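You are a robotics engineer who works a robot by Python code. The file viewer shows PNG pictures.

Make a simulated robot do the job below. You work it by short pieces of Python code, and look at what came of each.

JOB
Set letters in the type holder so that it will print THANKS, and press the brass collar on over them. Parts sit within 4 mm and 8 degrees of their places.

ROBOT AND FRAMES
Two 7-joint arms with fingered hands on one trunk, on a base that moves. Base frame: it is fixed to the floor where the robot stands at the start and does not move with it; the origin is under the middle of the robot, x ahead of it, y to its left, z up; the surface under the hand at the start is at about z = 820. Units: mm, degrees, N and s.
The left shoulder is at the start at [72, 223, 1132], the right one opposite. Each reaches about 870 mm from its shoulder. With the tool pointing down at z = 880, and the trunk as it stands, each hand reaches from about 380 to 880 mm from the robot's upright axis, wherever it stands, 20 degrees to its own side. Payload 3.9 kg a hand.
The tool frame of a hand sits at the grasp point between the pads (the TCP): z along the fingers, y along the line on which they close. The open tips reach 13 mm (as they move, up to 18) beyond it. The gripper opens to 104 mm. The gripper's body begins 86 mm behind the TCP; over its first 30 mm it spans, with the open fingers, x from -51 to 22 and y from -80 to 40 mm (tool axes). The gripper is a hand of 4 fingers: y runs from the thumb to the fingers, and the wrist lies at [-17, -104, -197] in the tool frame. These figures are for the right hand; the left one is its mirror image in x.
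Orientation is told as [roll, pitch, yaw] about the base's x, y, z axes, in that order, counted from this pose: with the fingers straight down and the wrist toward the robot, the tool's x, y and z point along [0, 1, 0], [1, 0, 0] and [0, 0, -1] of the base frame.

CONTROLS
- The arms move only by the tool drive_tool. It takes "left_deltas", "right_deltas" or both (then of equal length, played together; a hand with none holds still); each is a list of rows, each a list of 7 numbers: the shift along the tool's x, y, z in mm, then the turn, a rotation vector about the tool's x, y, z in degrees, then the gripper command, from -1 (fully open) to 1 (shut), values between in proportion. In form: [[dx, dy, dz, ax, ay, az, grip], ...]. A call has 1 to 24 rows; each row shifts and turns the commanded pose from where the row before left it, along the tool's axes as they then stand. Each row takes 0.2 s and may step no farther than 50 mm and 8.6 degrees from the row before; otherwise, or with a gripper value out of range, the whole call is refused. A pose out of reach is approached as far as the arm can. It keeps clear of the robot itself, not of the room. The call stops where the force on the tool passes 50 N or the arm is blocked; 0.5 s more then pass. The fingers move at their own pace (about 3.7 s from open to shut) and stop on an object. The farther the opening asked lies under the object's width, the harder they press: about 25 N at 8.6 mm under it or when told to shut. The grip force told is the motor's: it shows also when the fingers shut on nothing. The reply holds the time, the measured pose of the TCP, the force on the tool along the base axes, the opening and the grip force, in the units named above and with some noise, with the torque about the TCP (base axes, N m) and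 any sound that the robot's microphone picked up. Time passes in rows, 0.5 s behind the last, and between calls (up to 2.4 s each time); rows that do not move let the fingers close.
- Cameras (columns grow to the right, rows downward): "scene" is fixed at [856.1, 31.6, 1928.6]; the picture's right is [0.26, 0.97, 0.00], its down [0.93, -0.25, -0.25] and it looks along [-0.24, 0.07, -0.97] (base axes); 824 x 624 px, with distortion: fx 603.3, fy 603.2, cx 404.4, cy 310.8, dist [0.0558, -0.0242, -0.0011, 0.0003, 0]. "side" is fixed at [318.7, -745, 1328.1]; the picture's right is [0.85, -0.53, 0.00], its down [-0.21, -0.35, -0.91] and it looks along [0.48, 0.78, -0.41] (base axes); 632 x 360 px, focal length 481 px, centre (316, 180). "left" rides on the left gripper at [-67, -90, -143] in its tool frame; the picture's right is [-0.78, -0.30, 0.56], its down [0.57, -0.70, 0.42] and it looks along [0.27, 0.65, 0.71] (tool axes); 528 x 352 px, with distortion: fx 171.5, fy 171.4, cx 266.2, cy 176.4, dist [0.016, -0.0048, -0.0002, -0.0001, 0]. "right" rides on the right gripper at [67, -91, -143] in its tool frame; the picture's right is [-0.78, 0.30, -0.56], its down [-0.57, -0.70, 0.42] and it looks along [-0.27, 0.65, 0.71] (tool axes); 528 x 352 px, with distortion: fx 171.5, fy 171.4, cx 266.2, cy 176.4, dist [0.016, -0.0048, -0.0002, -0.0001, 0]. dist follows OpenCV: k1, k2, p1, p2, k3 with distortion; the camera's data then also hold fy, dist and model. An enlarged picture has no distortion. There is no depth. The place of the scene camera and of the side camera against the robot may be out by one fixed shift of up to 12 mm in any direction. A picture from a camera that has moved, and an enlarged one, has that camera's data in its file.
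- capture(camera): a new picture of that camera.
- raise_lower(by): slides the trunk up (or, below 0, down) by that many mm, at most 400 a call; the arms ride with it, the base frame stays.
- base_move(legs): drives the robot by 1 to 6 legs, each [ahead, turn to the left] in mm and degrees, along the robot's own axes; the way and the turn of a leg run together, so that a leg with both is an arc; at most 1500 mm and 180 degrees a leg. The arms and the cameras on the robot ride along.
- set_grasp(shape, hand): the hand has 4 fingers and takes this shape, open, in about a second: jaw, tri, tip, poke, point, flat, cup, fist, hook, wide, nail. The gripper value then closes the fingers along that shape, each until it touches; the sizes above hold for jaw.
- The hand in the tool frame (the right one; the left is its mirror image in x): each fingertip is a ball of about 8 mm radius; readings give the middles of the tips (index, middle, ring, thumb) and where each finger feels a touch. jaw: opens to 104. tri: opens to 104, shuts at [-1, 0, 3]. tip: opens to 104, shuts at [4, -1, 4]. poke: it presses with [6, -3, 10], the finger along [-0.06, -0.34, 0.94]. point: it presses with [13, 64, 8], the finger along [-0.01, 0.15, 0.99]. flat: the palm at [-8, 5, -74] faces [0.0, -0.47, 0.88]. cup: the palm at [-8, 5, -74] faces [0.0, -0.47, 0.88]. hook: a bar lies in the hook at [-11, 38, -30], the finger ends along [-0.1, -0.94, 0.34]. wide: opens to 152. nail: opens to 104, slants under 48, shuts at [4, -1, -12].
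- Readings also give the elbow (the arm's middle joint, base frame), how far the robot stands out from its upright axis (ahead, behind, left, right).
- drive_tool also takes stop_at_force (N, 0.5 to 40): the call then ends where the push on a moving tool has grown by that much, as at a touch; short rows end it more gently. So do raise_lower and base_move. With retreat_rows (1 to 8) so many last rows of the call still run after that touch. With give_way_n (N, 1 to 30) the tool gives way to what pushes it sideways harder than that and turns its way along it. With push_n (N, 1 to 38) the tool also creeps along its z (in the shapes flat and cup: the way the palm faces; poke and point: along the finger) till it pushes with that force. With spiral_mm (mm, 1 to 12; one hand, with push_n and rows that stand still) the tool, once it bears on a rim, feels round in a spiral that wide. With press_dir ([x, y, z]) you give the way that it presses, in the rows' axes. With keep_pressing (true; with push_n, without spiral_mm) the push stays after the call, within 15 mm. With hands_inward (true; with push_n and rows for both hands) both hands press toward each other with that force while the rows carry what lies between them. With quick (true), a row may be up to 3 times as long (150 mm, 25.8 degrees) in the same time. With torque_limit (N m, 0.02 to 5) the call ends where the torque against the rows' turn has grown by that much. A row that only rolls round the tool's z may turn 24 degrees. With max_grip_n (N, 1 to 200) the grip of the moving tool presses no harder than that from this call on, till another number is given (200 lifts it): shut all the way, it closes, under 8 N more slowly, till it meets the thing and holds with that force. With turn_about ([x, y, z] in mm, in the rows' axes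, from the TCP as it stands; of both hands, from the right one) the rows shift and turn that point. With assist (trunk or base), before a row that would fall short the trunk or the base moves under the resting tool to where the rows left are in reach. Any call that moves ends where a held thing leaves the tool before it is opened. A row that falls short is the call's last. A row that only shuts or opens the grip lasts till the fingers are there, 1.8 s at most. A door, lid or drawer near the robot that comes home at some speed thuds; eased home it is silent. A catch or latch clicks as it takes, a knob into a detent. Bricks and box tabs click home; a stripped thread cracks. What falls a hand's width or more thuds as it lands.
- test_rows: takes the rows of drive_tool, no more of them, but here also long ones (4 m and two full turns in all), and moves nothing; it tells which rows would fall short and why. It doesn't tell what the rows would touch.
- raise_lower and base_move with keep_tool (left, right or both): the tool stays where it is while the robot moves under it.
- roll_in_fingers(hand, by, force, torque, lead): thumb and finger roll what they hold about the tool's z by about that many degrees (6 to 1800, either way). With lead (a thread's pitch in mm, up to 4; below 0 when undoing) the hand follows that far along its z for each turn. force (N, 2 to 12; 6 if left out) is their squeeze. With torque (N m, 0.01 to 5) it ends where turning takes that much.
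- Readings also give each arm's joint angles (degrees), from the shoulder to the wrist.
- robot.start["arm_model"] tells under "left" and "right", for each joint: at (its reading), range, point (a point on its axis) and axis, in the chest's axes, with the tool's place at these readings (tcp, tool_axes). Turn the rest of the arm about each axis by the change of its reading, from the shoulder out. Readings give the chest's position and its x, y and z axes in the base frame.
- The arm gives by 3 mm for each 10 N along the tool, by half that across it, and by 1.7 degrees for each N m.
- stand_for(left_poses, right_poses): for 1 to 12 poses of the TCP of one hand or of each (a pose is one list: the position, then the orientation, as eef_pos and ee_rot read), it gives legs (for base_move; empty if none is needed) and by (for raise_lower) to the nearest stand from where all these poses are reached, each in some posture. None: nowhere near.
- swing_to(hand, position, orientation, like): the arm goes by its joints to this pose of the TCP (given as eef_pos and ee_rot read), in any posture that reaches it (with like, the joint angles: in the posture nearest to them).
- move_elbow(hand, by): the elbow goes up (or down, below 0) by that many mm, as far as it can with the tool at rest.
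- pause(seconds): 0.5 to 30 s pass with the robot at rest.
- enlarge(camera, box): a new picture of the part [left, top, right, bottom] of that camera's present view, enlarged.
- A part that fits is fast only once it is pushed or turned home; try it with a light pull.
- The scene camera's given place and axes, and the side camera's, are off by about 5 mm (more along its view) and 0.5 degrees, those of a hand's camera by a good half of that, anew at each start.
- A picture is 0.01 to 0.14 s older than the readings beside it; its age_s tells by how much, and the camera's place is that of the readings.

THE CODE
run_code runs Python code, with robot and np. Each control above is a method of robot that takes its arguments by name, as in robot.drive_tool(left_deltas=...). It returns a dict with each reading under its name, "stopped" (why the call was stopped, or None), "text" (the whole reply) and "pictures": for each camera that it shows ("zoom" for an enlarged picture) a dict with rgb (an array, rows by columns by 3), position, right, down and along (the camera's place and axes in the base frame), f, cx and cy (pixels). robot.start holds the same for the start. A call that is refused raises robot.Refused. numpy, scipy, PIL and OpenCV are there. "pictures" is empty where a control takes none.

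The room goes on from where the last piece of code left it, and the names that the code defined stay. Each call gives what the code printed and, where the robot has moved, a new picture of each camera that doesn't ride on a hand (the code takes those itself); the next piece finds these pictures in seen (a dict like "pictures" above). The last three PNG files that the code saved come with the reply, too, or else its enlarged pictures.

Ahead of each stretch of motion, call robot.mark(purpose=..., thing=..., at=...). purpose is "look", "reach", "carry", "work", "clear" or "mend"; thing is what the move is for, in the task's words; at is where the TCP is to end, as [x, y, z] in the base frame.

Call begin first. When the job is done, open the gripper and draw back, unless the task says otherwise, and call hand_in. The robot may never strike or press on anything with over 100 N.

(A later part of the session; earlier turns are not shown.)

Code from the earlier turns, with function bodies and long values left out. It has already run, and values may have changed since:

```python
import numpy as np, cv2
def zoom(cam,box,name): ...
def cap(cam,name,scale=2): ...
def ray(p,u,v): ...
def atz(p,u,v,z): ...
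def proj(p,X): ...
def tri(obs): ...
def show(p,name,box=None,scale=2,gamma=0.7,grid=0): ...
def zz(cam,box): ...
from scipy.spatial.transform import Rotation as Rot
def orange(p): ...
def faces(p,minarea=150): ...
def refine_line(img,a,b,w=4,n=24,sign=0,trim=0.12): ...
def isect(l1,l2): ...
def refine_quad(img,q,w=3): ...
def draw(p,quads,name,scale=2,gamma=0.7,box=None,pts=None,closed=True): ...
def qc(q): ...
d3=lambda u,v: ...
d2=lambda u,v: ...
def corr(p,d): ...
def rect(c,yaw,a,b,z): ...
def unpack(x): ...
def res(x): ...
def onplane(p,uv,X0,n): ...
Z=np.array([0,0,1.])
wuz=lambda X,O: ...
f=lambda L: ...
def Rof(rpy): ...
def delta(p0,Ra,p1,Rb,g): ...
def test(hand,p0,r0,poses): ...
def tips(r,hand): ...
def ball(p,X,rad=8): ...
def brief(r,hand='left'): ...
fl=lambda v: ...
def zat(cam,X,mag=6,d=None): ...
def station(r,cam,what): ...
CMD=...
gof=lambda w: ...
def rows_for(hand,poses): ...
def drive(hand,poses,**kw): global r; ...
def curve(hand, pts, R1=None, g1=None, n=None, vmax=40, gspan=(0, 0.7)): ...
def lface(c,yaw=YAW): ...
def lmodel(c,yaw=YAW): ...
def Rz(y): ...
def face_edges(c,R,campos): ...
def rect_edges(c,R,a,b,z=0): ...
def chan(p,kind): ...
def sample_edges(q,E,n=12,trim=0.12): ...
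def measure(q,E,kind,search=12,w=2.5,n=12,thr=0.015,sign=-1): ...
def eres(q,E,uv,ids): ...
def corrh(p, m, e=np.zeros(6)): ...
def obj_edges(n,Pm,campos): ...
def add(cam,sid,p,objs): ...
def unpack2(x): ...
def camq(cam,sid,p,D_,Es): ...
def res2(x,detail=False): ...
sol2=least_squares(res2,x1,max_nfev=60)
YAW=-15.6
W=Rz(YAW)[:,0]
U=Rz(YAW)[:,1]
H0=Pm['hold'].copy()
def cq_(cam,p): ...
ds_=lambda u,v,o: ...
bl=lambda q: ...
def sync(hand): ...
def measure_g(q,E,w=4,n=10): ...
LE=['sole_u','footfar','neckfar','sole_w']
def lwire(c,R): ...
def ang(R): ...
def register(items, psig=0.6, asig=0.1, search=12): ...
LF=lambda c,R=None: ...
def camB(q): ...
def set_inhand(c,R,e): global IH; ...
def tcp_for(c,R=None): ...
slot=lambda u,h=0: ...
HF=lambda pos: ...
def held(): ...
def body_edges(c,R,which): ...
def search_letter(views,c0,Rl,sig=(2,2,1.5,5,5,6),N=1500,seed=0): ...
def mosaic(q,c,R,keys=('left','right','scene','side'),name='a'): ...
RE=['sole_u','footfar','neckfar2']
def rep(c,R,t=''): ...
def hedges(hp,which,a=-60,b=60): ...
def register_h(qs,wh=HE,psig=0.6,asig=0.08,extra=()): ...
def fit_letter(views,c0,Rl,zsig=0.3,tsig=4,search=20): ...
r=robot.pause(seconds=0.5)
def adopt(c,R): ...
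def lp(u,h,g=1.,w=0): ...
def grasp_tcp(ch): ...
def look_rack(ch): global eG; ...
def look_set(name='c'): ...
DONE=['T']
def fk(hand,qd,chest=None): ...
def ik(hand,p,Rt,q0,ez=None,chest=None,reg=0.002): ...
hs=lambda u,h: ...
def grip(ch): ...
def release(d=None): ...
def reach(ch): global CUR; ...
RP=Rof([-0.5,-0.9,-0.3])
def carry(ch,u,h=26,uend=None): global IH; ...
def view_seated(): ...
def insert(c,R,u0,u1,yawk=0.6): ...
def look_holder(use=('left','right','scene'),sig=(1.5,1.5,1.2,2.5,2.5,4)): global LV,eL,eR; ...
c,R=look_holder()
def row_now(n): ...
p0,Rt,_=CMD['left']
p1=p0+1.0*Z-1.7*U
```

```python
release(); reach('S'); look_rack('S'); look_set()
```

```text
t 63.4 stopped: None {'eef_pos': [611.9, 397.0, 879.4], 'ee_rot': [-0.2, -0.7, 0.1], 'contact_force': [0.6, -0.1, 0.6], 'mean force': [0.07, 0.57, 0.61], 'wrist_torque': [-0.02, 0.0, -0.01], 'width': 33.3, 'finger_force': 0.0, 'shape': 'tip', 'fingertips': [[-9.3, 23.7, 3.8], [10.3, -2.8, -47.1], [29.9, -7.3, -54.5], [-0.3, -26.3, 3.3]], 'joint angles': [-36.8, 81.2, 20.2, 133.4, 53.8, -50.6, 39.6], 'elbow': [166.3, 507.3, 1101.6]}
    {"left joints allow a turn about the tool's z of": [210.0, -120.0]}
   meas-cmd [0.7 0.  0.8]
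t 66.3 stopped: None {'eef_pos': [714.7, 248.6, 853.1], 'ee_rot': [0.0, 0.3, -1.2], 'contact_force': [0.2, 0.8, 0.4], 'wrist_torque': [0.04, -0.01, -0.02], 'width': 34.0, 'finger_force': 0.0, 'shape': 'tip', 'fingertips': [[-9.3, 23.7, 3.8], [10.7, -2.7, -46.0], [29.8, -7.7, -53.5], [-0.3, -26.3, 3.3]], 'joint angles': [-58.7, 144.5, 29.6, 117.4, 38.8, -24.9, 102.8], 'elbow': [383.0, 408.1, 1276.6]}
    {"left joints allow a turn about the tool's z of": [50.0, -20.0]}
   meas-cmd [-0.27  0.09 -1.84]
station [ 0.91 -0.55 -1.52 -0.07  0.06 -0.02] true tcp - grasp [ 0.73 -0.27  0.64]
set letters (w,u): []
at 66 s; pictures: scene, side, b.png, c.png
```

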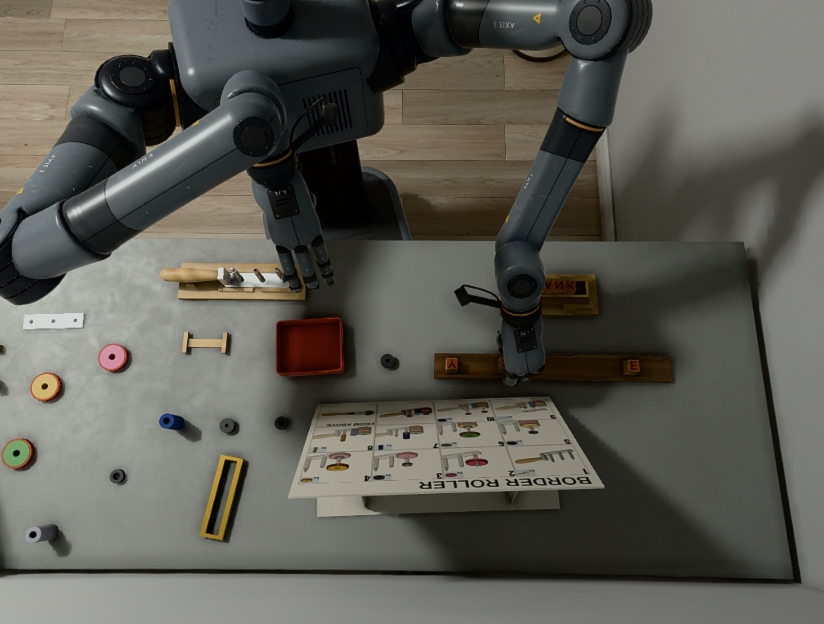

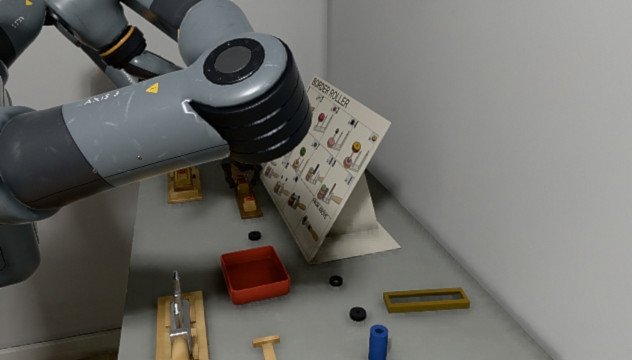

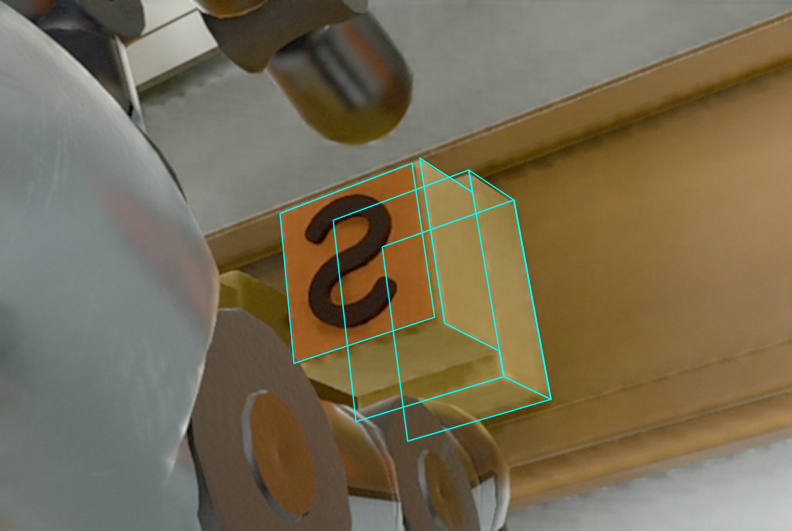

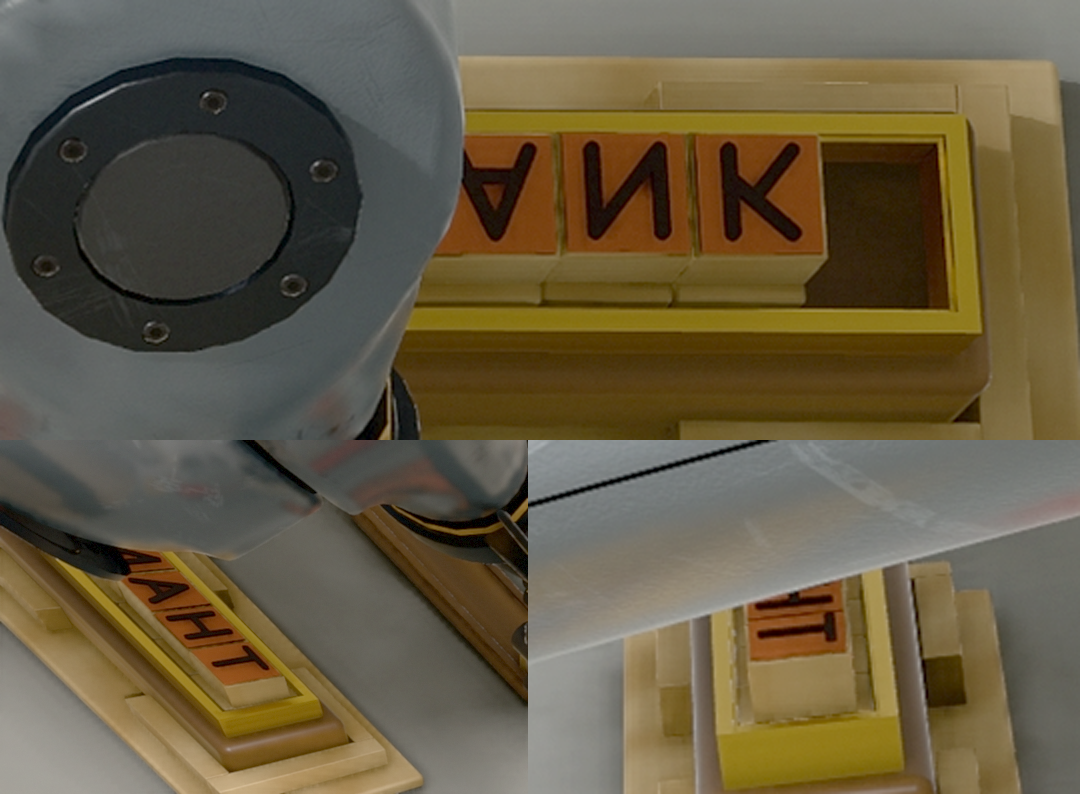

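```python
IH=(np.array([-3.2,-1.4,0.2]),RP.T@Rz(YAW)); sync('left'); p0=CMD['left'][0]; tp,Rt=tcp_for(slot(52.3,25.5))
t=robot.test_rows(left_deltas=rows_for('left',curve('left',[p0+95*Z,tp+35*Z+15*W+6*U,tp],Rt,vmax=30)+[lp(50,0)]))['text']; print(t); assert t.startswith('every')
eG[:3]*=0.85
grip('S'); sync('left'); p0=CMD['left'][0]
robot.mark(purpose='carry',thing='letter S',at=fl(tcp_for(slot(50))[0]))
drive('left',curve('left',[p0+95*Z,tp+35*Z+15*W+6*U,tp],Rt,vmax=30)); DONE.append('S')
```

```text
every row is in reach
left fingertips at the last pose, as now bent (base frame): [[641.0, 408.0, 874.0], [613.0, 429.0, 924.0], [609.0, 448.0, 931.0], [591.0, 417.0, 874.0]]
t 68.3 stopped: None {'eef_pos': [713.2, 249.1, 852.7], 'ee_rot': [-0.1, -0.4, -1.2], 'contact_force': [0.9, -0.8, -0.5], 'mean force': [0.13, -0.05, 0.0], 'wrist_torque': [0.01, -0.01, 0.02], 'width': 14.7, 'finger_force': 10.1, 'shape': 'tip', 'fingertips': [[-7.8, 13.3, 3.5], [10.7, -3.1, -51.3], [29.8, -7.0, -59.3], [1.3, -17.3, 3.1]], 'touch': [[-6.3, 8.7, 3.3], None, None, [-1.4, -11.4, 2.4]], 'joint angles': [-59.7, 143.7, 30.2, 117.5, 37.0, -25.3, 103.7], 'elbow': [382.5, 412.8, 1274.0]}
    {"left joints allow a turn about the tool's z of": [50.0, -20.0]}
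   meas-cmd [-1.    0.13  0.47]
t 71.4 stopped: None {'eef_pos': [621.1, 420.5, 905.1], 'ee_rot': [-0.1, -0.7, -0.4], 'contact_force': [-0.1, 0.3, 0.4], 'wrist_torque': [-0.04, 0.0, -0.01], 'width': 14.7, 'finger_force': 10.3, 'shape': 'tip', 'fingertips': [[-7.8, 13.3, 3.5], [11.0, -1.8, -56.9], [30.5, -3.3, -64.0], [0.5, -17.1, 2.0]], 'touch': [[-5.9, 7.9, 3.7], None, None, [-0.5, -11.3, 3.2]], 'joint angles': [-36.6, 81.4, 25.6, 130.2, 61.6, -52.1, 32.9], 'elbow': [168.1, 507.1, 1108.9]}
    {"left joints allow a turn about the tool's z of": [200.0, -130.0]}
   meas-cmd [2.03 0.67 2.28]
at 71 s; pictures: scene, side
```

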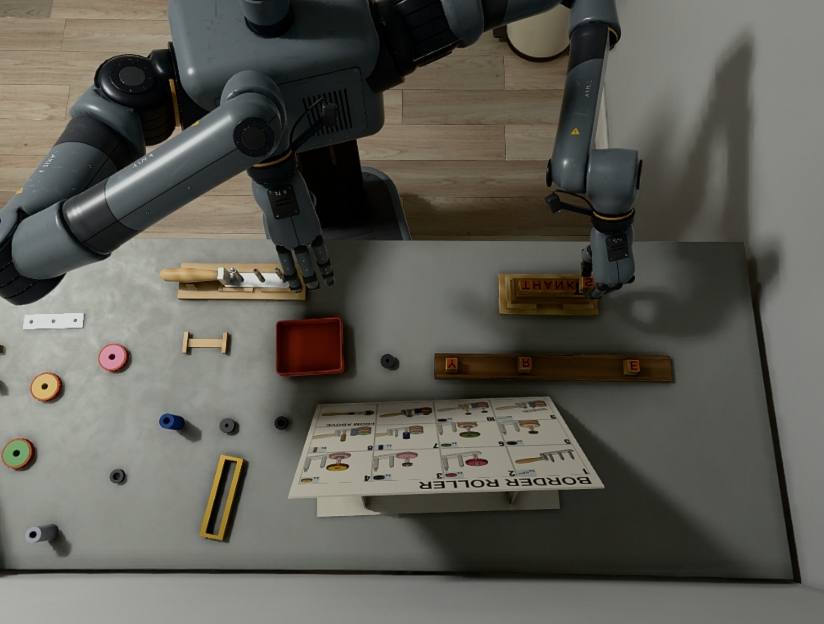

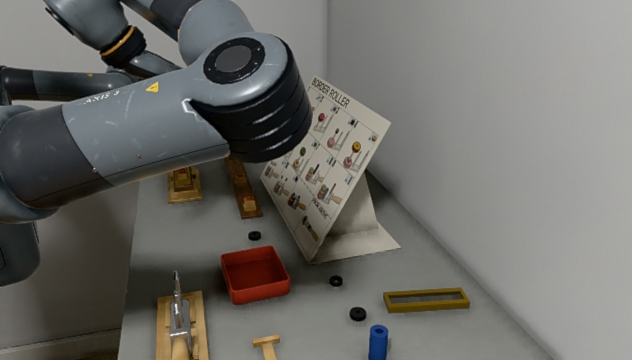

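```python
c,R=look_holder(); row=row_now(5)
```

```text
cams [ 528.1  353.7 1045. ] [ 410.    41.4 1233. ]
station errors L [-0.41  0.61  0.37  0.07  0.01 -0.06] R [-0.17 -0.06  0.13  0.06  0.   -0.07] scene [ 0.15 -0.03 -0.04]
('right', 'scene') pad [ 1.84 53.53 39.45] sole [ 1.88 53.66 14.35] angles [ 0.32 -0.07 -2.87]
('left', 'scene') pad [ 1.89 53.15 40.13] sole [ 1.6  53.21 15.03] angles [ 0.11  0.67 -2.9 ]
search    pad [ 1.93 53.26 39.76] sole [ 1.79 53.28 14.66] angles [ 0.05  0.31 -2.96]
refined   pad [ 2.03 52.99 40.06] sole [ 1.28 52.94 14.97] angles [-0.16  1.7  -2.34]
T [ -0.38 -51.53  13.7 ] 0.5
H [ -0.47 -31.49  13.79] 0.3
A [ -0.31 -11.43  13.77] 0.1
N [-0.66  8.57 14.18] -0.2
K [-0.55 28.61 14.13] -0.1
at 71 s; pictures: a.png
```

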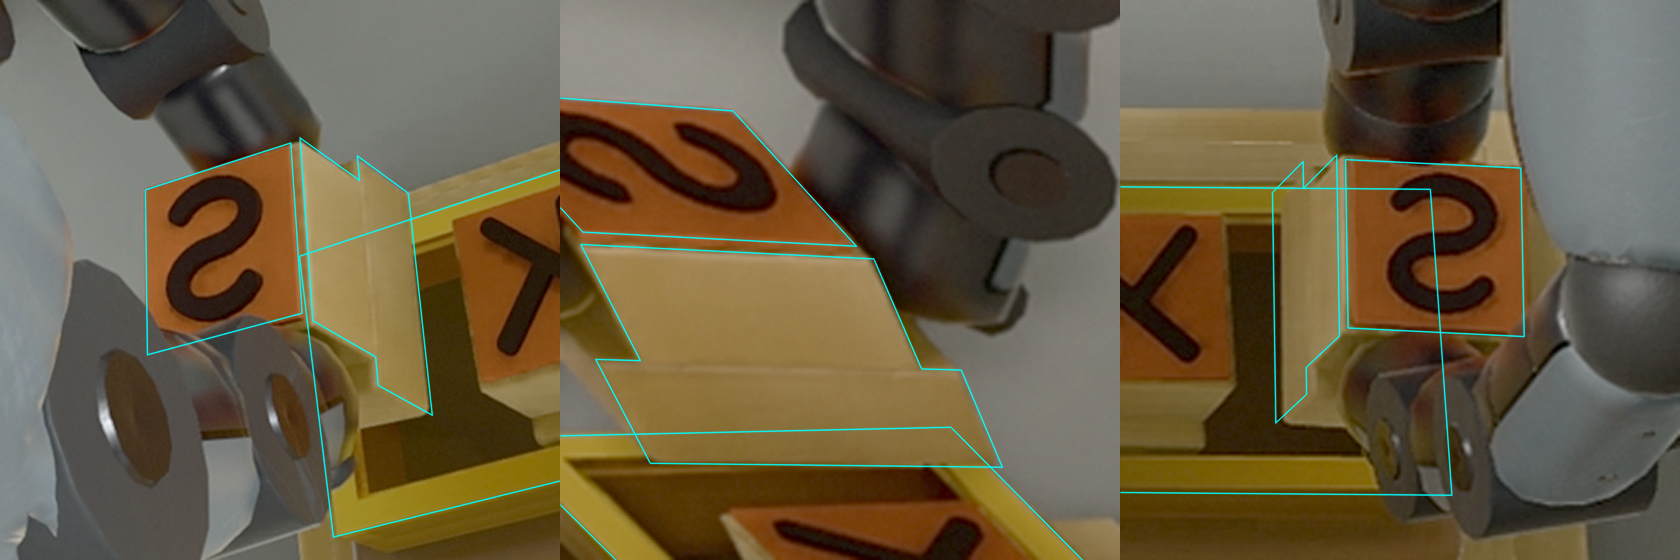

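```python
c=H0+1.88*W+53.35*U+39.65*Z; R=Rz(YAW)@Rot.from_rotvec(np.radians([0.15,0.2,-2.2])).as_matrix()
adopt(c,R)
ps=[lp(52.5,24),lp(51.2,20),lp(49.9,16.5),lp(49.3,14.2),lp(49.3,12.5),lp(49.3,10.5),lp(49.4,7.5),lp(49.5,4),lp(49.5,1.8),lp(49.5,0.7)]
robot.mark(purpose='carry',thing='letter S',at=fl(ps[-1][0]))
drive('left',ps,stop_at_force=4); view_seated()
```

```text
in hand [-3.37 -1.35  1.42]
t 73.5 stopped: None {'eef_pos': [617.9, 416.9, 878.6], 'ee_rot': [-0.7, -1.1, 1.9], 'contact_force': [-0.4, -0.5, 0.9], 'wrist_torque': [-0.02, -0.02, -0.07], 'width': 14.6, 'finger_force': 10.0, 'shape': 'tip', 'fingertips': [[-7.8, 13.3, 3.5], [11.0, -1.8, -56.9], [30.5, -3.3, -64.0], [0.3, -17.0, 2.9]], 'touch': [[-6.8, 9.9, 4.7], None, None, [-1.8, -10.5, 2.1]], 'joint angles': [-36.9, 81.2, 20.4, 130.4, 55.0, -48.9, 38.7], 'elbow': [170.1, 506.1, 1105.6]}
    {"left joints allow a turn about the tool's z of": [210.0, -120.0]}
   meas-cmd [-0.22 -0.45 -0.64]
by readings pad [-0.08 49.   13.18] sole [  0.08  48.86 -11.92] angles [-0.31 -0.36  0.09]
at 74 s; pictures: scene, side, a.png
```

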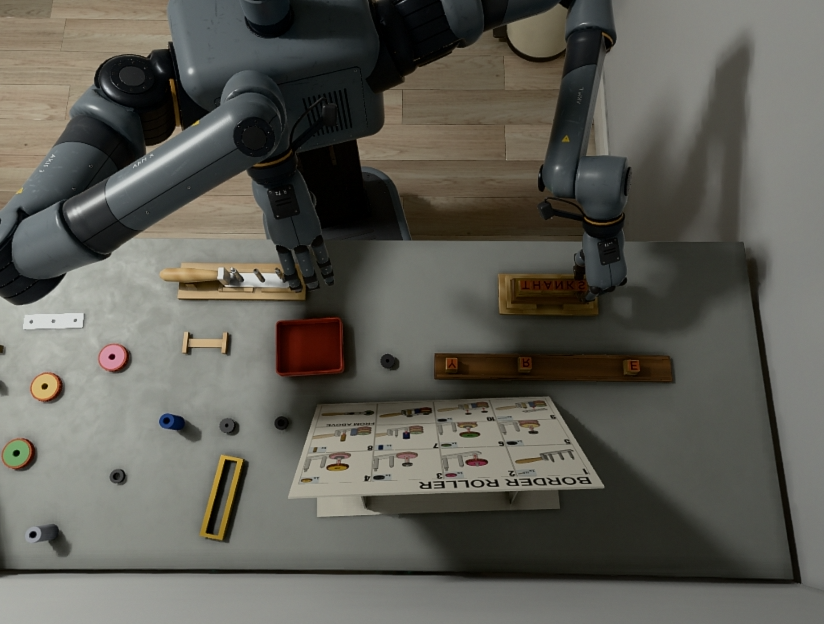

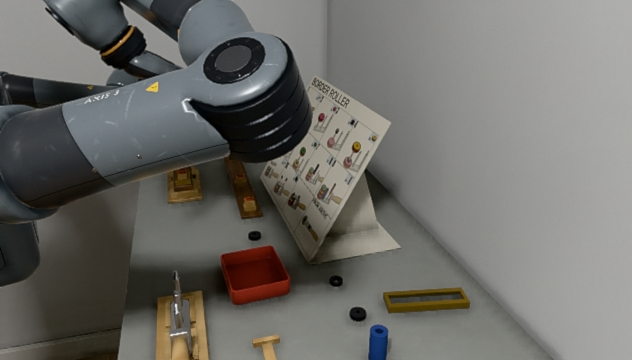

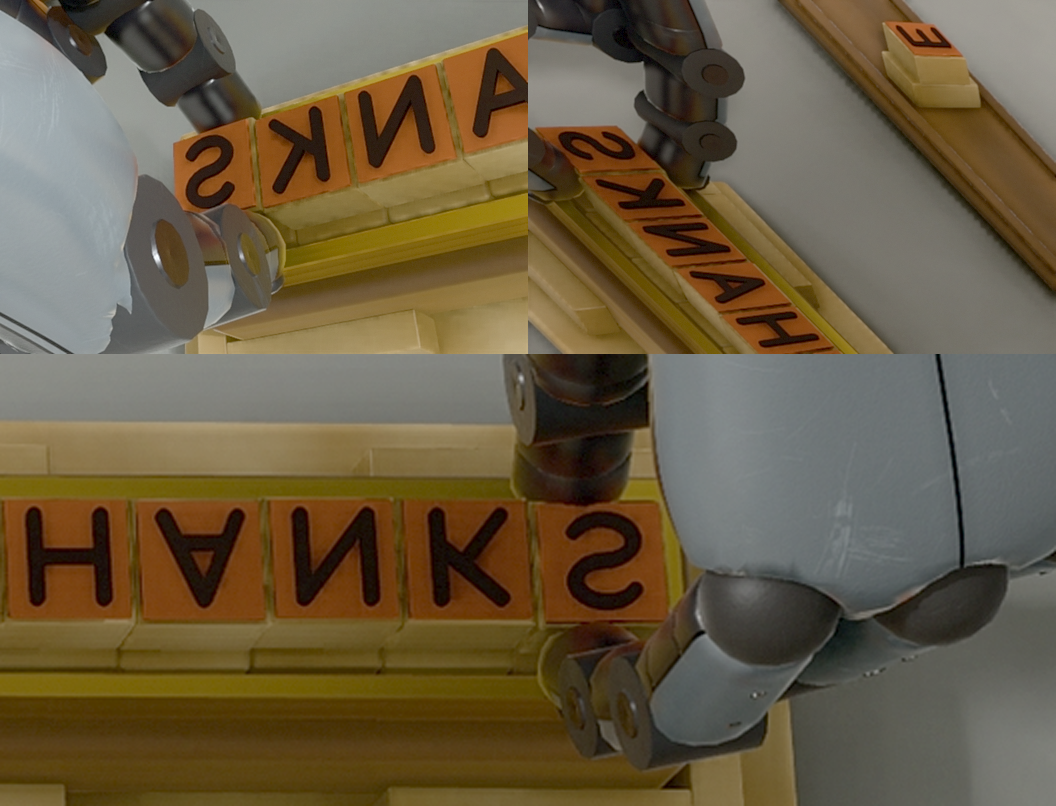

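```python
release()
CC=np.array([sol2.x[52],sol2.x[53],sol2.x[57]]); CY=sol2.x[54]; print(CC,CY,r['robot x, y, heading'],r['chest position'],r['right_joint angles'])
def stand(d,th):
    t=np.radians(th); x,y=(d*np.sin(t)/t,d*(1-np.cos(t))/t) if th else (d,0)
    return (np.array(r['chest position'])+[x,y,0],Rz(th))
Rpick=Rof([0,0,CY+90]); Rplace=Rof([0,0,YAW])
for d,th in [(0,0),(60,20),(80,25),(60,30),(100,20),(40,35)]:
    ch=stand(d,th); print('stand',d,th,ch[0])
    for nm,p,Rr in [('pick',CC,Rpick),('place',H0+5*Z,Rplace)]:
        for br,q0 in (('same',[70,55,-50,80,-110,60,-140]),('flip',[70,55,-50,80,70,-60,40])):
            for ez in (1020,1130):
                q,e,el=ik('right',p,Rr,q0,ez,ch); print('  ',nm,br,q.round(0),round(e,1),el.round(0))
```

```text
t 74.9 stopped: None {'eef_pos': [617.1, 415.7, 877.1], 'ee_rot': [-0.7, -1.1, 1.9], 'contact_force': [-0.2, -0.1, 0.9], 'mean force': [-0.37, 0.26, 0.93], 'wrist_torque': [-0.02, 0.01, -0.02], 'width': 35.7, 'finger_force': 0.0, 'shape': 'tip', 'fingertips': [[-8.2, 25.1, 3.8], [11.4, -3.1, -47.3], [30.5, -7.0, -54.9], [0.2, -26.0, 3.2]], 'joint angles': [-36.8, 81.2, 20.1, 130.3, 54.8, -48.8, 38.7], 'elbow': [170.1, 506.1, 1105.6]}
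    {"left joints allow a turn about the tool's z of": [210.0, -120.0]}
   meas-cmd [-0.8 -1.2 -1.5]
[ 805.69 -297.12  830.33] -25.741301092003855 [155.4, 0.1, -0.1] [155.9, -0.3, 1130.5] [91.6, 56.1, -45.8, 131.3, -97.8, 108.3, -89.9]
stand 0 0 [ 155.9   -0.3 1130.5]
   pick same [ 103.   48. -145.   58. -164.  -50.  -94.] 0.9 [ 501. -335. 1226.]
   pick same [ 103.   48. -145.   58. -164.  -50.  -94.] 0.4 [ 501. -335. 1227.]
   pick flip [ 42.  51. -27.  75.  89. -74. -50.] 0.0 [ 423. -415. 1020.]
   pick flip [ 67.  67. -74.  74. 124. -54. -58.] 0.0 [ 441. -434. 1130.]
   place same [ 105.  -23.  -81.   35. -115.   78.  -82.] 30.1 [ 439.    1. 1147.]
   place same [ 106.  -23.  -83.   35. -113.   77.  -82.] 30.1 [ 439.    1. 1150.]
   place flip [107. -23. -94.  54.  72. -78. 119.] 23.7 [ 438.    2. 1150.]
   place flip [109. -23. -95.  54.  74. -77. 119.] 23.7 [ 437.    3. 1154.]
stand 60 20 [ 214.69   10.07 1130.5 ]
   pick same [ -53.  135.    5.   84. -164.  -43. -102.] 0.8 [ 538. -346. 1271.]
   pick same [ -52.  135.    5.   85. -164.  -43. -102.] 0.5 [ 537. -346. 1272.]
   pick flip [-15.  66.  18. 102.  95. -71. -47.] 0.0 [ 425. -436. 1020.]
   pick flip [-23.  90.  10. 100. 118. -52. -54.] 0.0 [ 443. -453. 1130.]
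   place same [  71.  -10.  -52.   63. -164.  113.  -82.] 0.1 [ 554.   37. 1039.]
   place same [  93.   -4.  -77.   58. -125.  100.  -67.] 0.0 [ 572.   49. 1130.]
   place flip [  68.  -11.  -69.   72.   28. -115.  118.] 0.0 [ 545.   34. 1020.]
   place flip [  93.   -2.  -88.   78.   64. -101.  134.] 0.0 [ 579.   41. 1130.]
stand 80 25 [ 233.39   16.88 1130.5 ]
   pick same [ -31.  130.  -19.   92. -164.  -43. -106.] 0.8 [ 551. -342. 1283.]
   pick same [ -31.  130.  -19.   92. -164.  -42. -105.] 0.5 [ 551. -342. 1283.]
   pick flip [ 129.  137. -147.  106.  115.  -53.  -59.] 1.6 [ 441. -427. 1142.]
   pick flip [ 128.  136. -147.  105.  117.  -52.  -60.] 0.2 [ 446. -427. 1148.]
   place same [  75.   -1.  -60.   71. -149.  115.  -71.] 0.2 [ 606.   50. 1058.]
   place same [  91.    3.  -77.   67. -124.  104.  -61.] 0.0 [ 614.   62. 1130.]
   place flip [  76.    1.  -77.   85.   46. -115.  132.] 0.2 [ 610.   45. 1057.]
   place flip [  91.    5.  -88.   88.   65. -104.  141.] 0.0 [ 621.   54. 1130.]
stand 60 30 [ 213.2    15.05 1130.5 ]
   pick same [ -23.  127.  -31.   90. -164.  -45. -106.] 0.8 [ 549. -331. 1278.]
   pick same [ -23.  127.  -31.   90. -164.  -44. -106.] 0.5 [ 549. -331. 1279.]
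   pick flip [ 134.  147. -144.  102.  108.  -61.  -59.] 0.2 [ 432. -409. 1102.]
   pick flip [ 128.  142. -143.  102.  115.  -56.  -61.] 0.0 [ 439. -412. 1130.]
   place same [  74.    7.  -60.   74. -147.  115.  -70.] 0.2 [ 611.   52. 1060.]
   place same [  88.   11.  -77.   71. -123.  104.  -60.] 0.0 [ 618.   63. 1130.]
   place flip [  75.    9.  -76.   89.   47. -115.  133.] 0.2 [ 615.   46. 1059.]
   place flip [  89.   13.  -88.   92.   64. -105.  141.] 0.0 [ 625.   56. 1130.]
stand 100 20 [ 253.88   16.98 1130.5 ]
   pick same [ -38.  133.   -9.   94. -164.  -41. -105.] 0.8 [ 553. -352. 1287.]
   pick same [ -38.  133.   -9.   94. -164.  -40. -105.] 0.5 [ 553. -352. 1287.]
   pick flip [ 123.  125. -147.  108.  125.  -44.  -62.] 1.0 [ 463. -439. 1186.]
   pick flip [ 123.  124. -147.  108.  126.  -44.  -63.] 0.4 [ 465. -438. 1188.]
   place same [  75.   -9.  -59.   67. -154.  115.  -73.] 0.2 [ 597.   47. 1054.]
   place same [  93.   -5.  -77.   63. -124.  103.  -62.] 0.0 [ 607.   59. 1130.]
   place flip [  76.   -7.  -77.   81.   43. -115.  130.] 0.2 [ 602.   43. 1052.]
   place flip [  93.   -3.  -87.   83.   65. -104.  140.] 0.0 [ 615.   52. 1130.]
stand 40 35 [ 193.46   11.54 1130.5 ]
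   pick same [ -12.  125.  -45.   87. -164.  -47. -107.] 0.8 [ 547. -319. 1273.]
   pick same [ -12.  125.  -45.   87. -164.  -47. -107.] 0.5 [ 547. -319. 1274.]
   pick flip [ 127.  147. -140.   98.  113.  -60.  -62.] 0.3 [ 435. -397. 1116.]
   pick flip [ 123.  145. -139.   98.  116.  -58.  -63.] 0.0 [ 439. -398. 1130.]
   place same [  72.   15.  -60.   78. -145.  115.  -69.] 0.2 [ 613.   53. 1062.]
   place same [  86.   19.  -77.   75. -123.  105.  -60.] 0.0 [ 621.   64. 1130.]
   place flip [  73.   17.  -75.   93.   48. -115.  134.] 0.2 [ 617.   47. 1061.]
   place flip [  86.   21.  -87.   95.   64. -105.  142.] 0.0 [ 626.   56. 1130.]
at 75 s; pictures: scene, side
```

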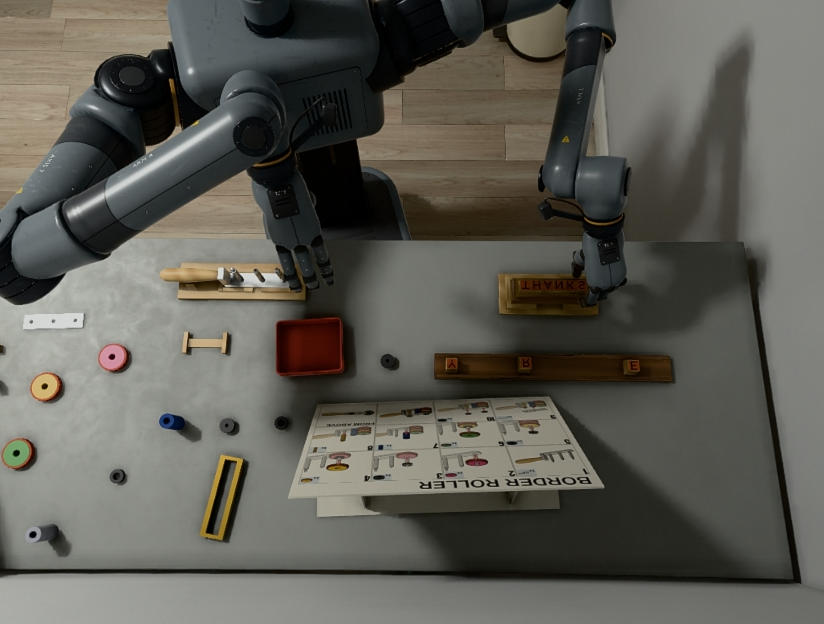

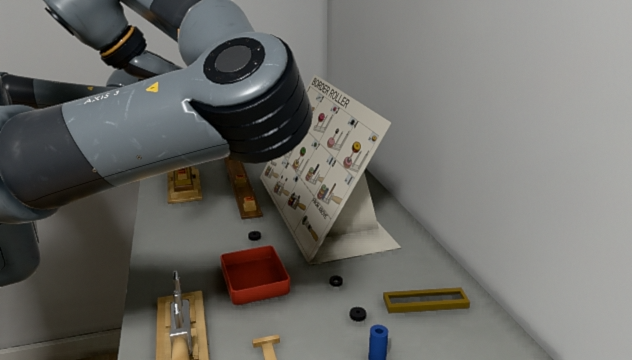

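```python
Rpick=Rof([0,0,CY]); Rplace=Rof([0,0,YAW+90])
for d,th in [(0,0),(0,10),(30,10)]:
    ch=stand(d,th); print('stand',d,th,ch[0])
    for nm,p,Rr in [('pick',CC-10*Z,Rpick),('mid',np.array([700,0,940.]),Rof([0,0,25])),('hover',H0+40*Z,Rplace),('place',H0-10*Z,Rplace)]:
        for ez in (1020,1100,1180):
            q,e,el=ik('right',p,Rr,[70,35,-50,70,-110,60,-140],ez,ch); print('  ',nm,q.round(0),round(e,1),el.round(0))
sync('right')
o1=[0,0,CY]; o2=[0,0,YAW+90]
print(test('right',r['right_eef_pos'],r['right_ee_rot'],[(CC+80*Z,o1),(CC-10*Z,o1),(CC+70*Z,o1),([700,-100,940],[0,0,10]),([640,120,940],[0,0,45]),(H0+50*Z,o2),(H0-10*Z,o2)]))
```

```text
stand 0 0 [ 155.9   -0.3 1130.5]
   pick [  38.   56.  -31.   86. -144.   73. -127.] 0.0 [ 403. -433. 1020.]
   pick [  56.   67.  -60.   85. -130.   63. -115.] 0.0 [ 423. -445. 1100.]
   pick [  83.   69.  -98.   84. -117.   50. -105.] 0.0 [ 448. -425. 1180.]
   mid [  52.   39.  -35.  105. -132.   84. -149.] 0.0 [ 473. -351. 1020.]
   mid [  66.   50.  -53.  104. -120.   72. -140.] 0.0 [ 486. -376. 1100.]
   mid [  84.   56.  -75.  104. -110.   59. -133.] 0.0 [ 488. -376. 1180.]
   hover [  96.   -4.  -81.   52.  -93.   43. -172.] 21.0 [ 502.  -80. 1145.]
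   hover [  97.   -4.  -82.   52.  -91.   43. -172.] 20.9 [ 502.  -79. 1149.]
   hover [  98.   -4.  -83.   52.  -89.   42. -172.] 20.9 [ 502.  -78. 1153.]
   place [  94.   -7.  -86.   50.  -92.   38. -172.] 21.7 [ 498.  -73. 1126.]
   place [  95.   -7.  -88.   50.  -91.   37. -172.] 21.7 [ 497.  -72. 1130.]
   place [  95.   -7.  -89.   50.  -89.   37. -172.] 21.7 [ 497.  -71. 1133.]
stand 0 10 [ 155.9   -0.3 1130.5]
   pick [  19.   64.  -15.   94. -142.   73. -126.] 0.0 [ 406. -438. 1020.]
   pick [  35.   79.  -42.   93. -130.   64. -114.] 0.0 [ 426. -451. 1100.]
   pick [  72.   86.  -89.   93. -120.   52. -104.] 0.0 [ 453. -433. 1180.]
   mid [  42.   51.  -27.  113. -130.   85. -146.] 0.0 [ 493. -360. 1020.]
   mid [  56.   64.  -45.  113. -120.   73. -137.] 0.0 [ 504. -383. 1100.]
   mid [  77.   72.  -70.  113. -112.   61. -129.] 0.0 [ 506. -382. 1180.]
   hover [  89.    8.  -76.   60.  -97.   49. -172.] 6.4 [ 547.  -80. 1130.]
   hover [  92.    9.  -80.   60.  -93.   46. -172.] 6.1 [ 547.  -78. 1143.]
   hover [  95.    9.  -84.   60.  -88.   44. -172.] 6.0 [ 546.  -76. 1156.]
   place [  87.    6.  -82.   58.  -96.   42. -172.] 6.8 [ 543.  -74. 1116.]
   place [  90.    7.  -86.   58.  -92.   40. -172.] 6.6 [ 543.  -72. 1127.]
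   place [  93.    7.  -90.   58.  -87.   38. -172.] 6.6 [ 543.  -69. 1139.]
stand 30 10 [ 185.75    2.31 1130.5 ]
   pick [  12.   66.  -10.  101. -142.   74. -124.] 0.0 [ 411. -448. 1020.]
   pick [  27.   82.  -34.  100. -131.   65. -112.] 0.0 [ 433. -461. 1100.]
   pick [  66.   90.  -83.  100. -123.   54. -101.] 0.0 [ 461. -445. 1180.]
   mid [  40.   53.  -26.  119. -130.   87. -142.] 0.0 [ 515. -367. 1020.]
   mid [  54.   66.  -44.  119. -120.   75. -133.] 0.0 [ 526. -389. 1100.]
   mid [  76.   74.  -68.  119. -113.   63. -126.] 0.0 [ 528. -389. 1180.]
   hover [  78.    5.  -61.   65. -114.   59. -172.] 1.0 [ 570.  -81. 1080.]
   hover [  82.    7.  -67.   65. -108.   55. -171.] 0.0 [ 575.  -81. 1100.]
   hover [ 100.   10.  -90.   65.  -82.   40. -169.] 0.0 [ 574.  -71. 1180.]
   place [  77.    5.  -68.   63. -113.   53. -172.] 0.9 [ 567.  -81. 1068.]
   place [  84.    6.  -77.   62. -103.   47. -170.] 0.0 [ 573.  -77. 1100.]
   place [ 102.    7. -102.   62.  -72.   30. -171.] 0.0 [ 565.  -55. 1180.]
right hand would fall short: row 6, 7 (row 6: joint 7 at its end (1 is at the shoulder); short by 52.0 mm and 6.0 degrees; another posture of the arm reaches the last pose; with assist the robot looks for a place from which the rows are in reach)
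right fingertips at the last pose, as now bent (base frame): [[607.0, 426.0, 850.0], [629.0, 421.0, 849.0], [653.0, 414.0, 853.0], [587.0, 308.0, 852.0]]
at 75 s; pictures: scene, side
```

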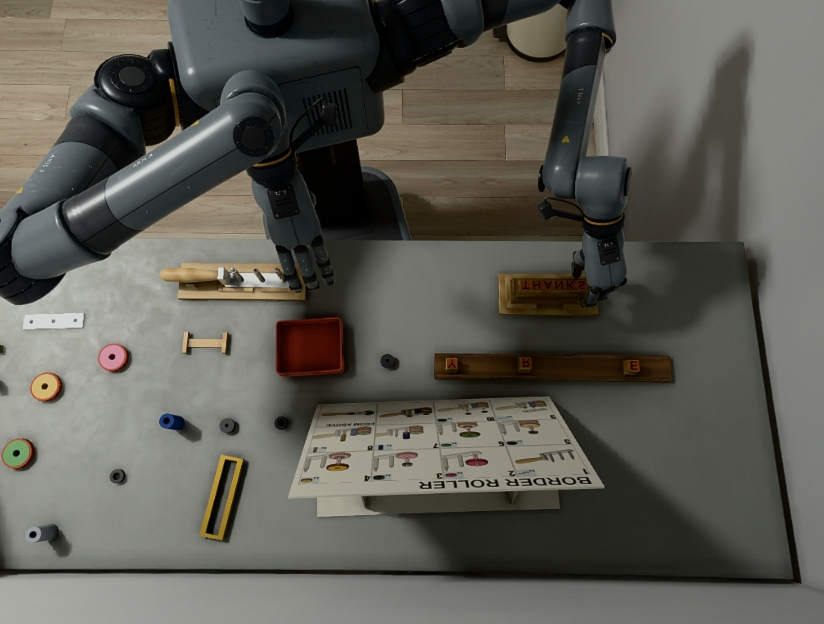

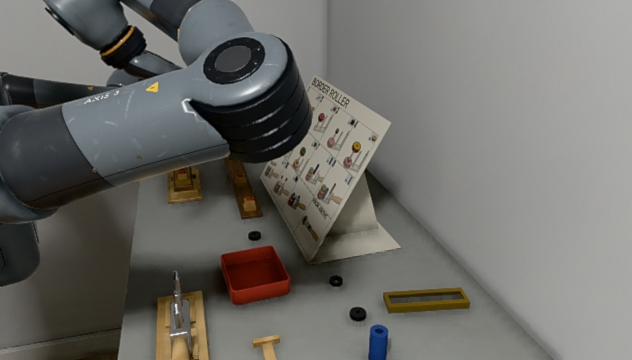

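```python
for d,th in [(40,20),(60,20),(50,25),(70,25)]:
    ch=stand(d,th)
    for ez in (1040,1100,1180):
        q,e,el=ik('right',H0-8*Z,Rplace,[70,35,-50,70,-110,60,-140],ez,ch); print(d,th,q.round(0),round(e,1),el.round(0))
sync('left'); p0,Rt,_=CMD['left']; p1=p0+120*Z+np.array([0,60,0])
robot.mark(purpose='clear',thing='letter S',at=fl(p1))
drive('left',curve('left',[p0+75*Z,p1],n=6))
robot.mark(purpose='reach',thing='brass collar',at=fl(CC-10*Z))
r=robot.set_grasp(shape='wide',hand='right'); brief(r,'right')
sp=zat('scene',CC-40*W,4); q=cq_('scene',sp)
Tt=CC+(np.array(r['right_fingertips'])*[1,1,0])@Rpick.T
draw(q,[ball(q,X,9) for X in Tt]+[proj(q,rect(CC,CY,135.3,39.7,CC[2]))],'b',scale=1.2); look_set(); row=row_now(6)
```

```text
40 20 [  67.   17.  -60.   78. -123.   60. -165.] 0.0 [ 611.  -81. 1040.]
40 20 [  79.   22.  -75.   77. -111.   50. -159.] 0.0 [ 626.  -76. 1100.]
40 20 [  97.   22.  -96.   77.  -93.   35. -154.] 0.0 [ 621.  -55. 1180.]
60 20 [  67.   18.  -61.   82. -124.   61. -161.] 0.0 [ 631.  -80. 1040.]
60 20 [  79.   22.  -75.   81. -114.   51. -154.] 0.0 [ 646.  -74. 1100.]
60 20 [  96.   22.  -95.   80.  -98.   37. -148.] 0.0 [ 641.  -53. 1180.]
50 25 [  65.   25.  -60.   86. -124.   61. -159.] 0.0 [ 640.  -78. 1040.]
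50 25 [  77.   29.  -74.   85. -115.   52. -153.] 0.0 [ 655.  -72. 1100.]
50 25 [  94.   30.  -94.   85. -101.   38. -146.] 0.0 [ 650.  -51. 1180.]
70 25 [  65.   25.  -61.   90. -126.   62. -156.] 0.0 [ 659.  -75. 1040.]
70 25 [  77.   29.  -74.   89. -117.   53. -149.] 0.0 [ 674.  -68. 1100.]
70 25 [  94.   30.  -93.   88. -105.   40. -141.] 0.0 [ 670.  -47. 1180.]
t 76.5 stopped: None {'eef_pos': [616.7, 476.3, 998.4], 'ee_rot': [-0.7, -1.1, 1.9], 'contact_force': [1.3, 0.2, 0.0], 'wrist_torque': [0.0, -0.03, 0.01], 'width': 35.6, 'finger_force': 0.1, 'shape': 'tip', 'fingertips': [[-8.2, 25.1, 3.8], [10.8, -4.1, -46.4], [30.5, -7.4, -54.2], [0.2, -26.0, 3.2]], 'joint angles': [-34.6, 79.3, 43.5, 123.8, 78.0, -65.9, 21.4], 'elbow': [165.3, 504.9, 1109.1]}
    {"left joints allow a turn about the tool's z of": [120.0, -160.0]}
   meas-cmd [-0.4  0.6  1.3]
t 77.4 stopped: None {'eef_pos': [501.0, -25.1, 1092.3], 'ee_rot': [0.1, -0.1, -0.1], 'contact_force': [-0.1, 0.7, 0.1], 'wrist_torque': [0.02, -0.02, 0.01], 'width': 149.0, 'finger_force': 0.1, 'shape': 'wide', 'fingertips': [[16.0, 81.3, -12.5], [-10.3, 82.7, -11.6], [-36.7, 82.5, -14.1], [0.7, -83.1, -13.6]], 'joint angles': [91.6, 56.1, -45.8, 131.3, -97.8, 108.3, -89.9], 'elbow': [484.4, -365.9, 1226.8]}
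set letters (w,u): [[-0.55, -31.09], [-1.02, 28.6]]
T [ -0.31 -51.82  13.97] 0.8
H [ -0.35 -31.82  14.06] 0.4
A [ -0.2  -11.66  13.95] 0.1
N [-0.71  8.34 14.37] 0.2
K [-0.66 28.42 14.17] -0.0
S [-0.62 48.66 14.33] 0.9
at 77 s; pictures: scene, side, b.png, c.png
```

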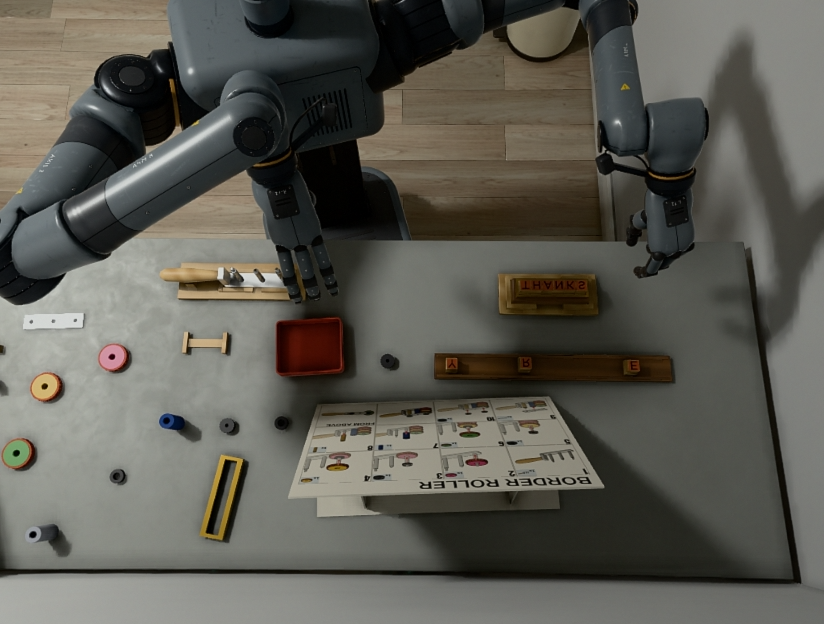

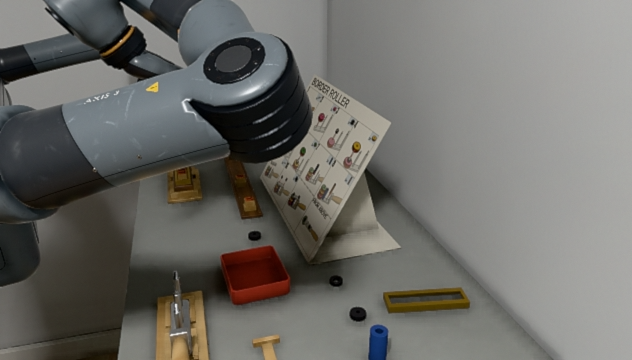

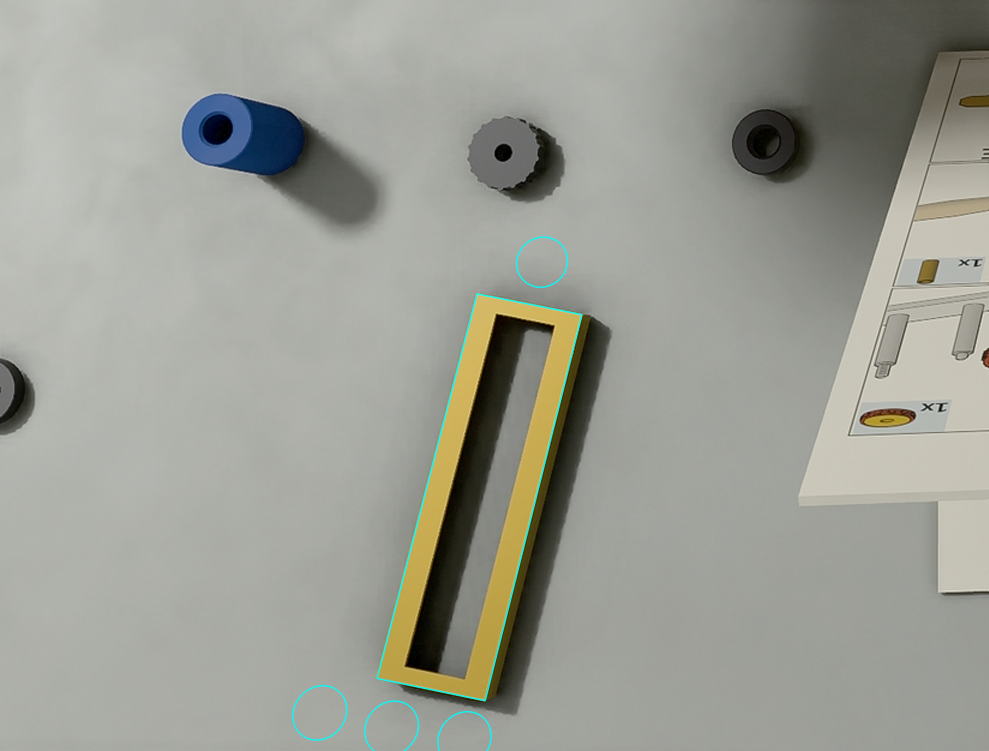

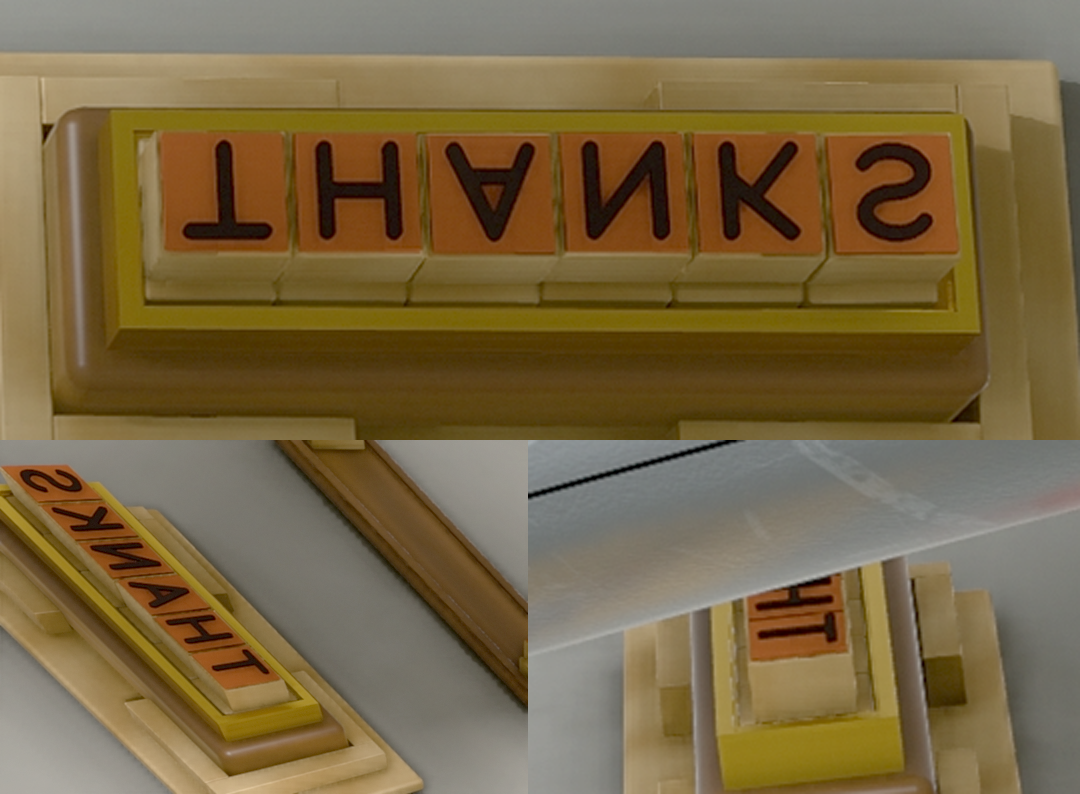

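```python
TR=tips(r,'right')
wS=cq_('scene',zat('scene',TR.mean(0)+30*Z,5)); wI=cq_('right',zat('right',TR[0]+10*Z,5)); wT=cq_('right',zat('right',TR[3]+20*Z+10*np.array([1,0,0]),2.5))
draw(wS,[ball(wS,X) for X in TR],'a',scale=1.5,gamma=0.5); draw(wI,[ball(wI,X) for X in TR],'b',scale=2,gamma=0.45); draw(wT,[ball(wT,X) for X in TR],'c',scale=2,gamma=0.45);
```

```text
at 77 s; pictures: a.png, b.png, c.png
```

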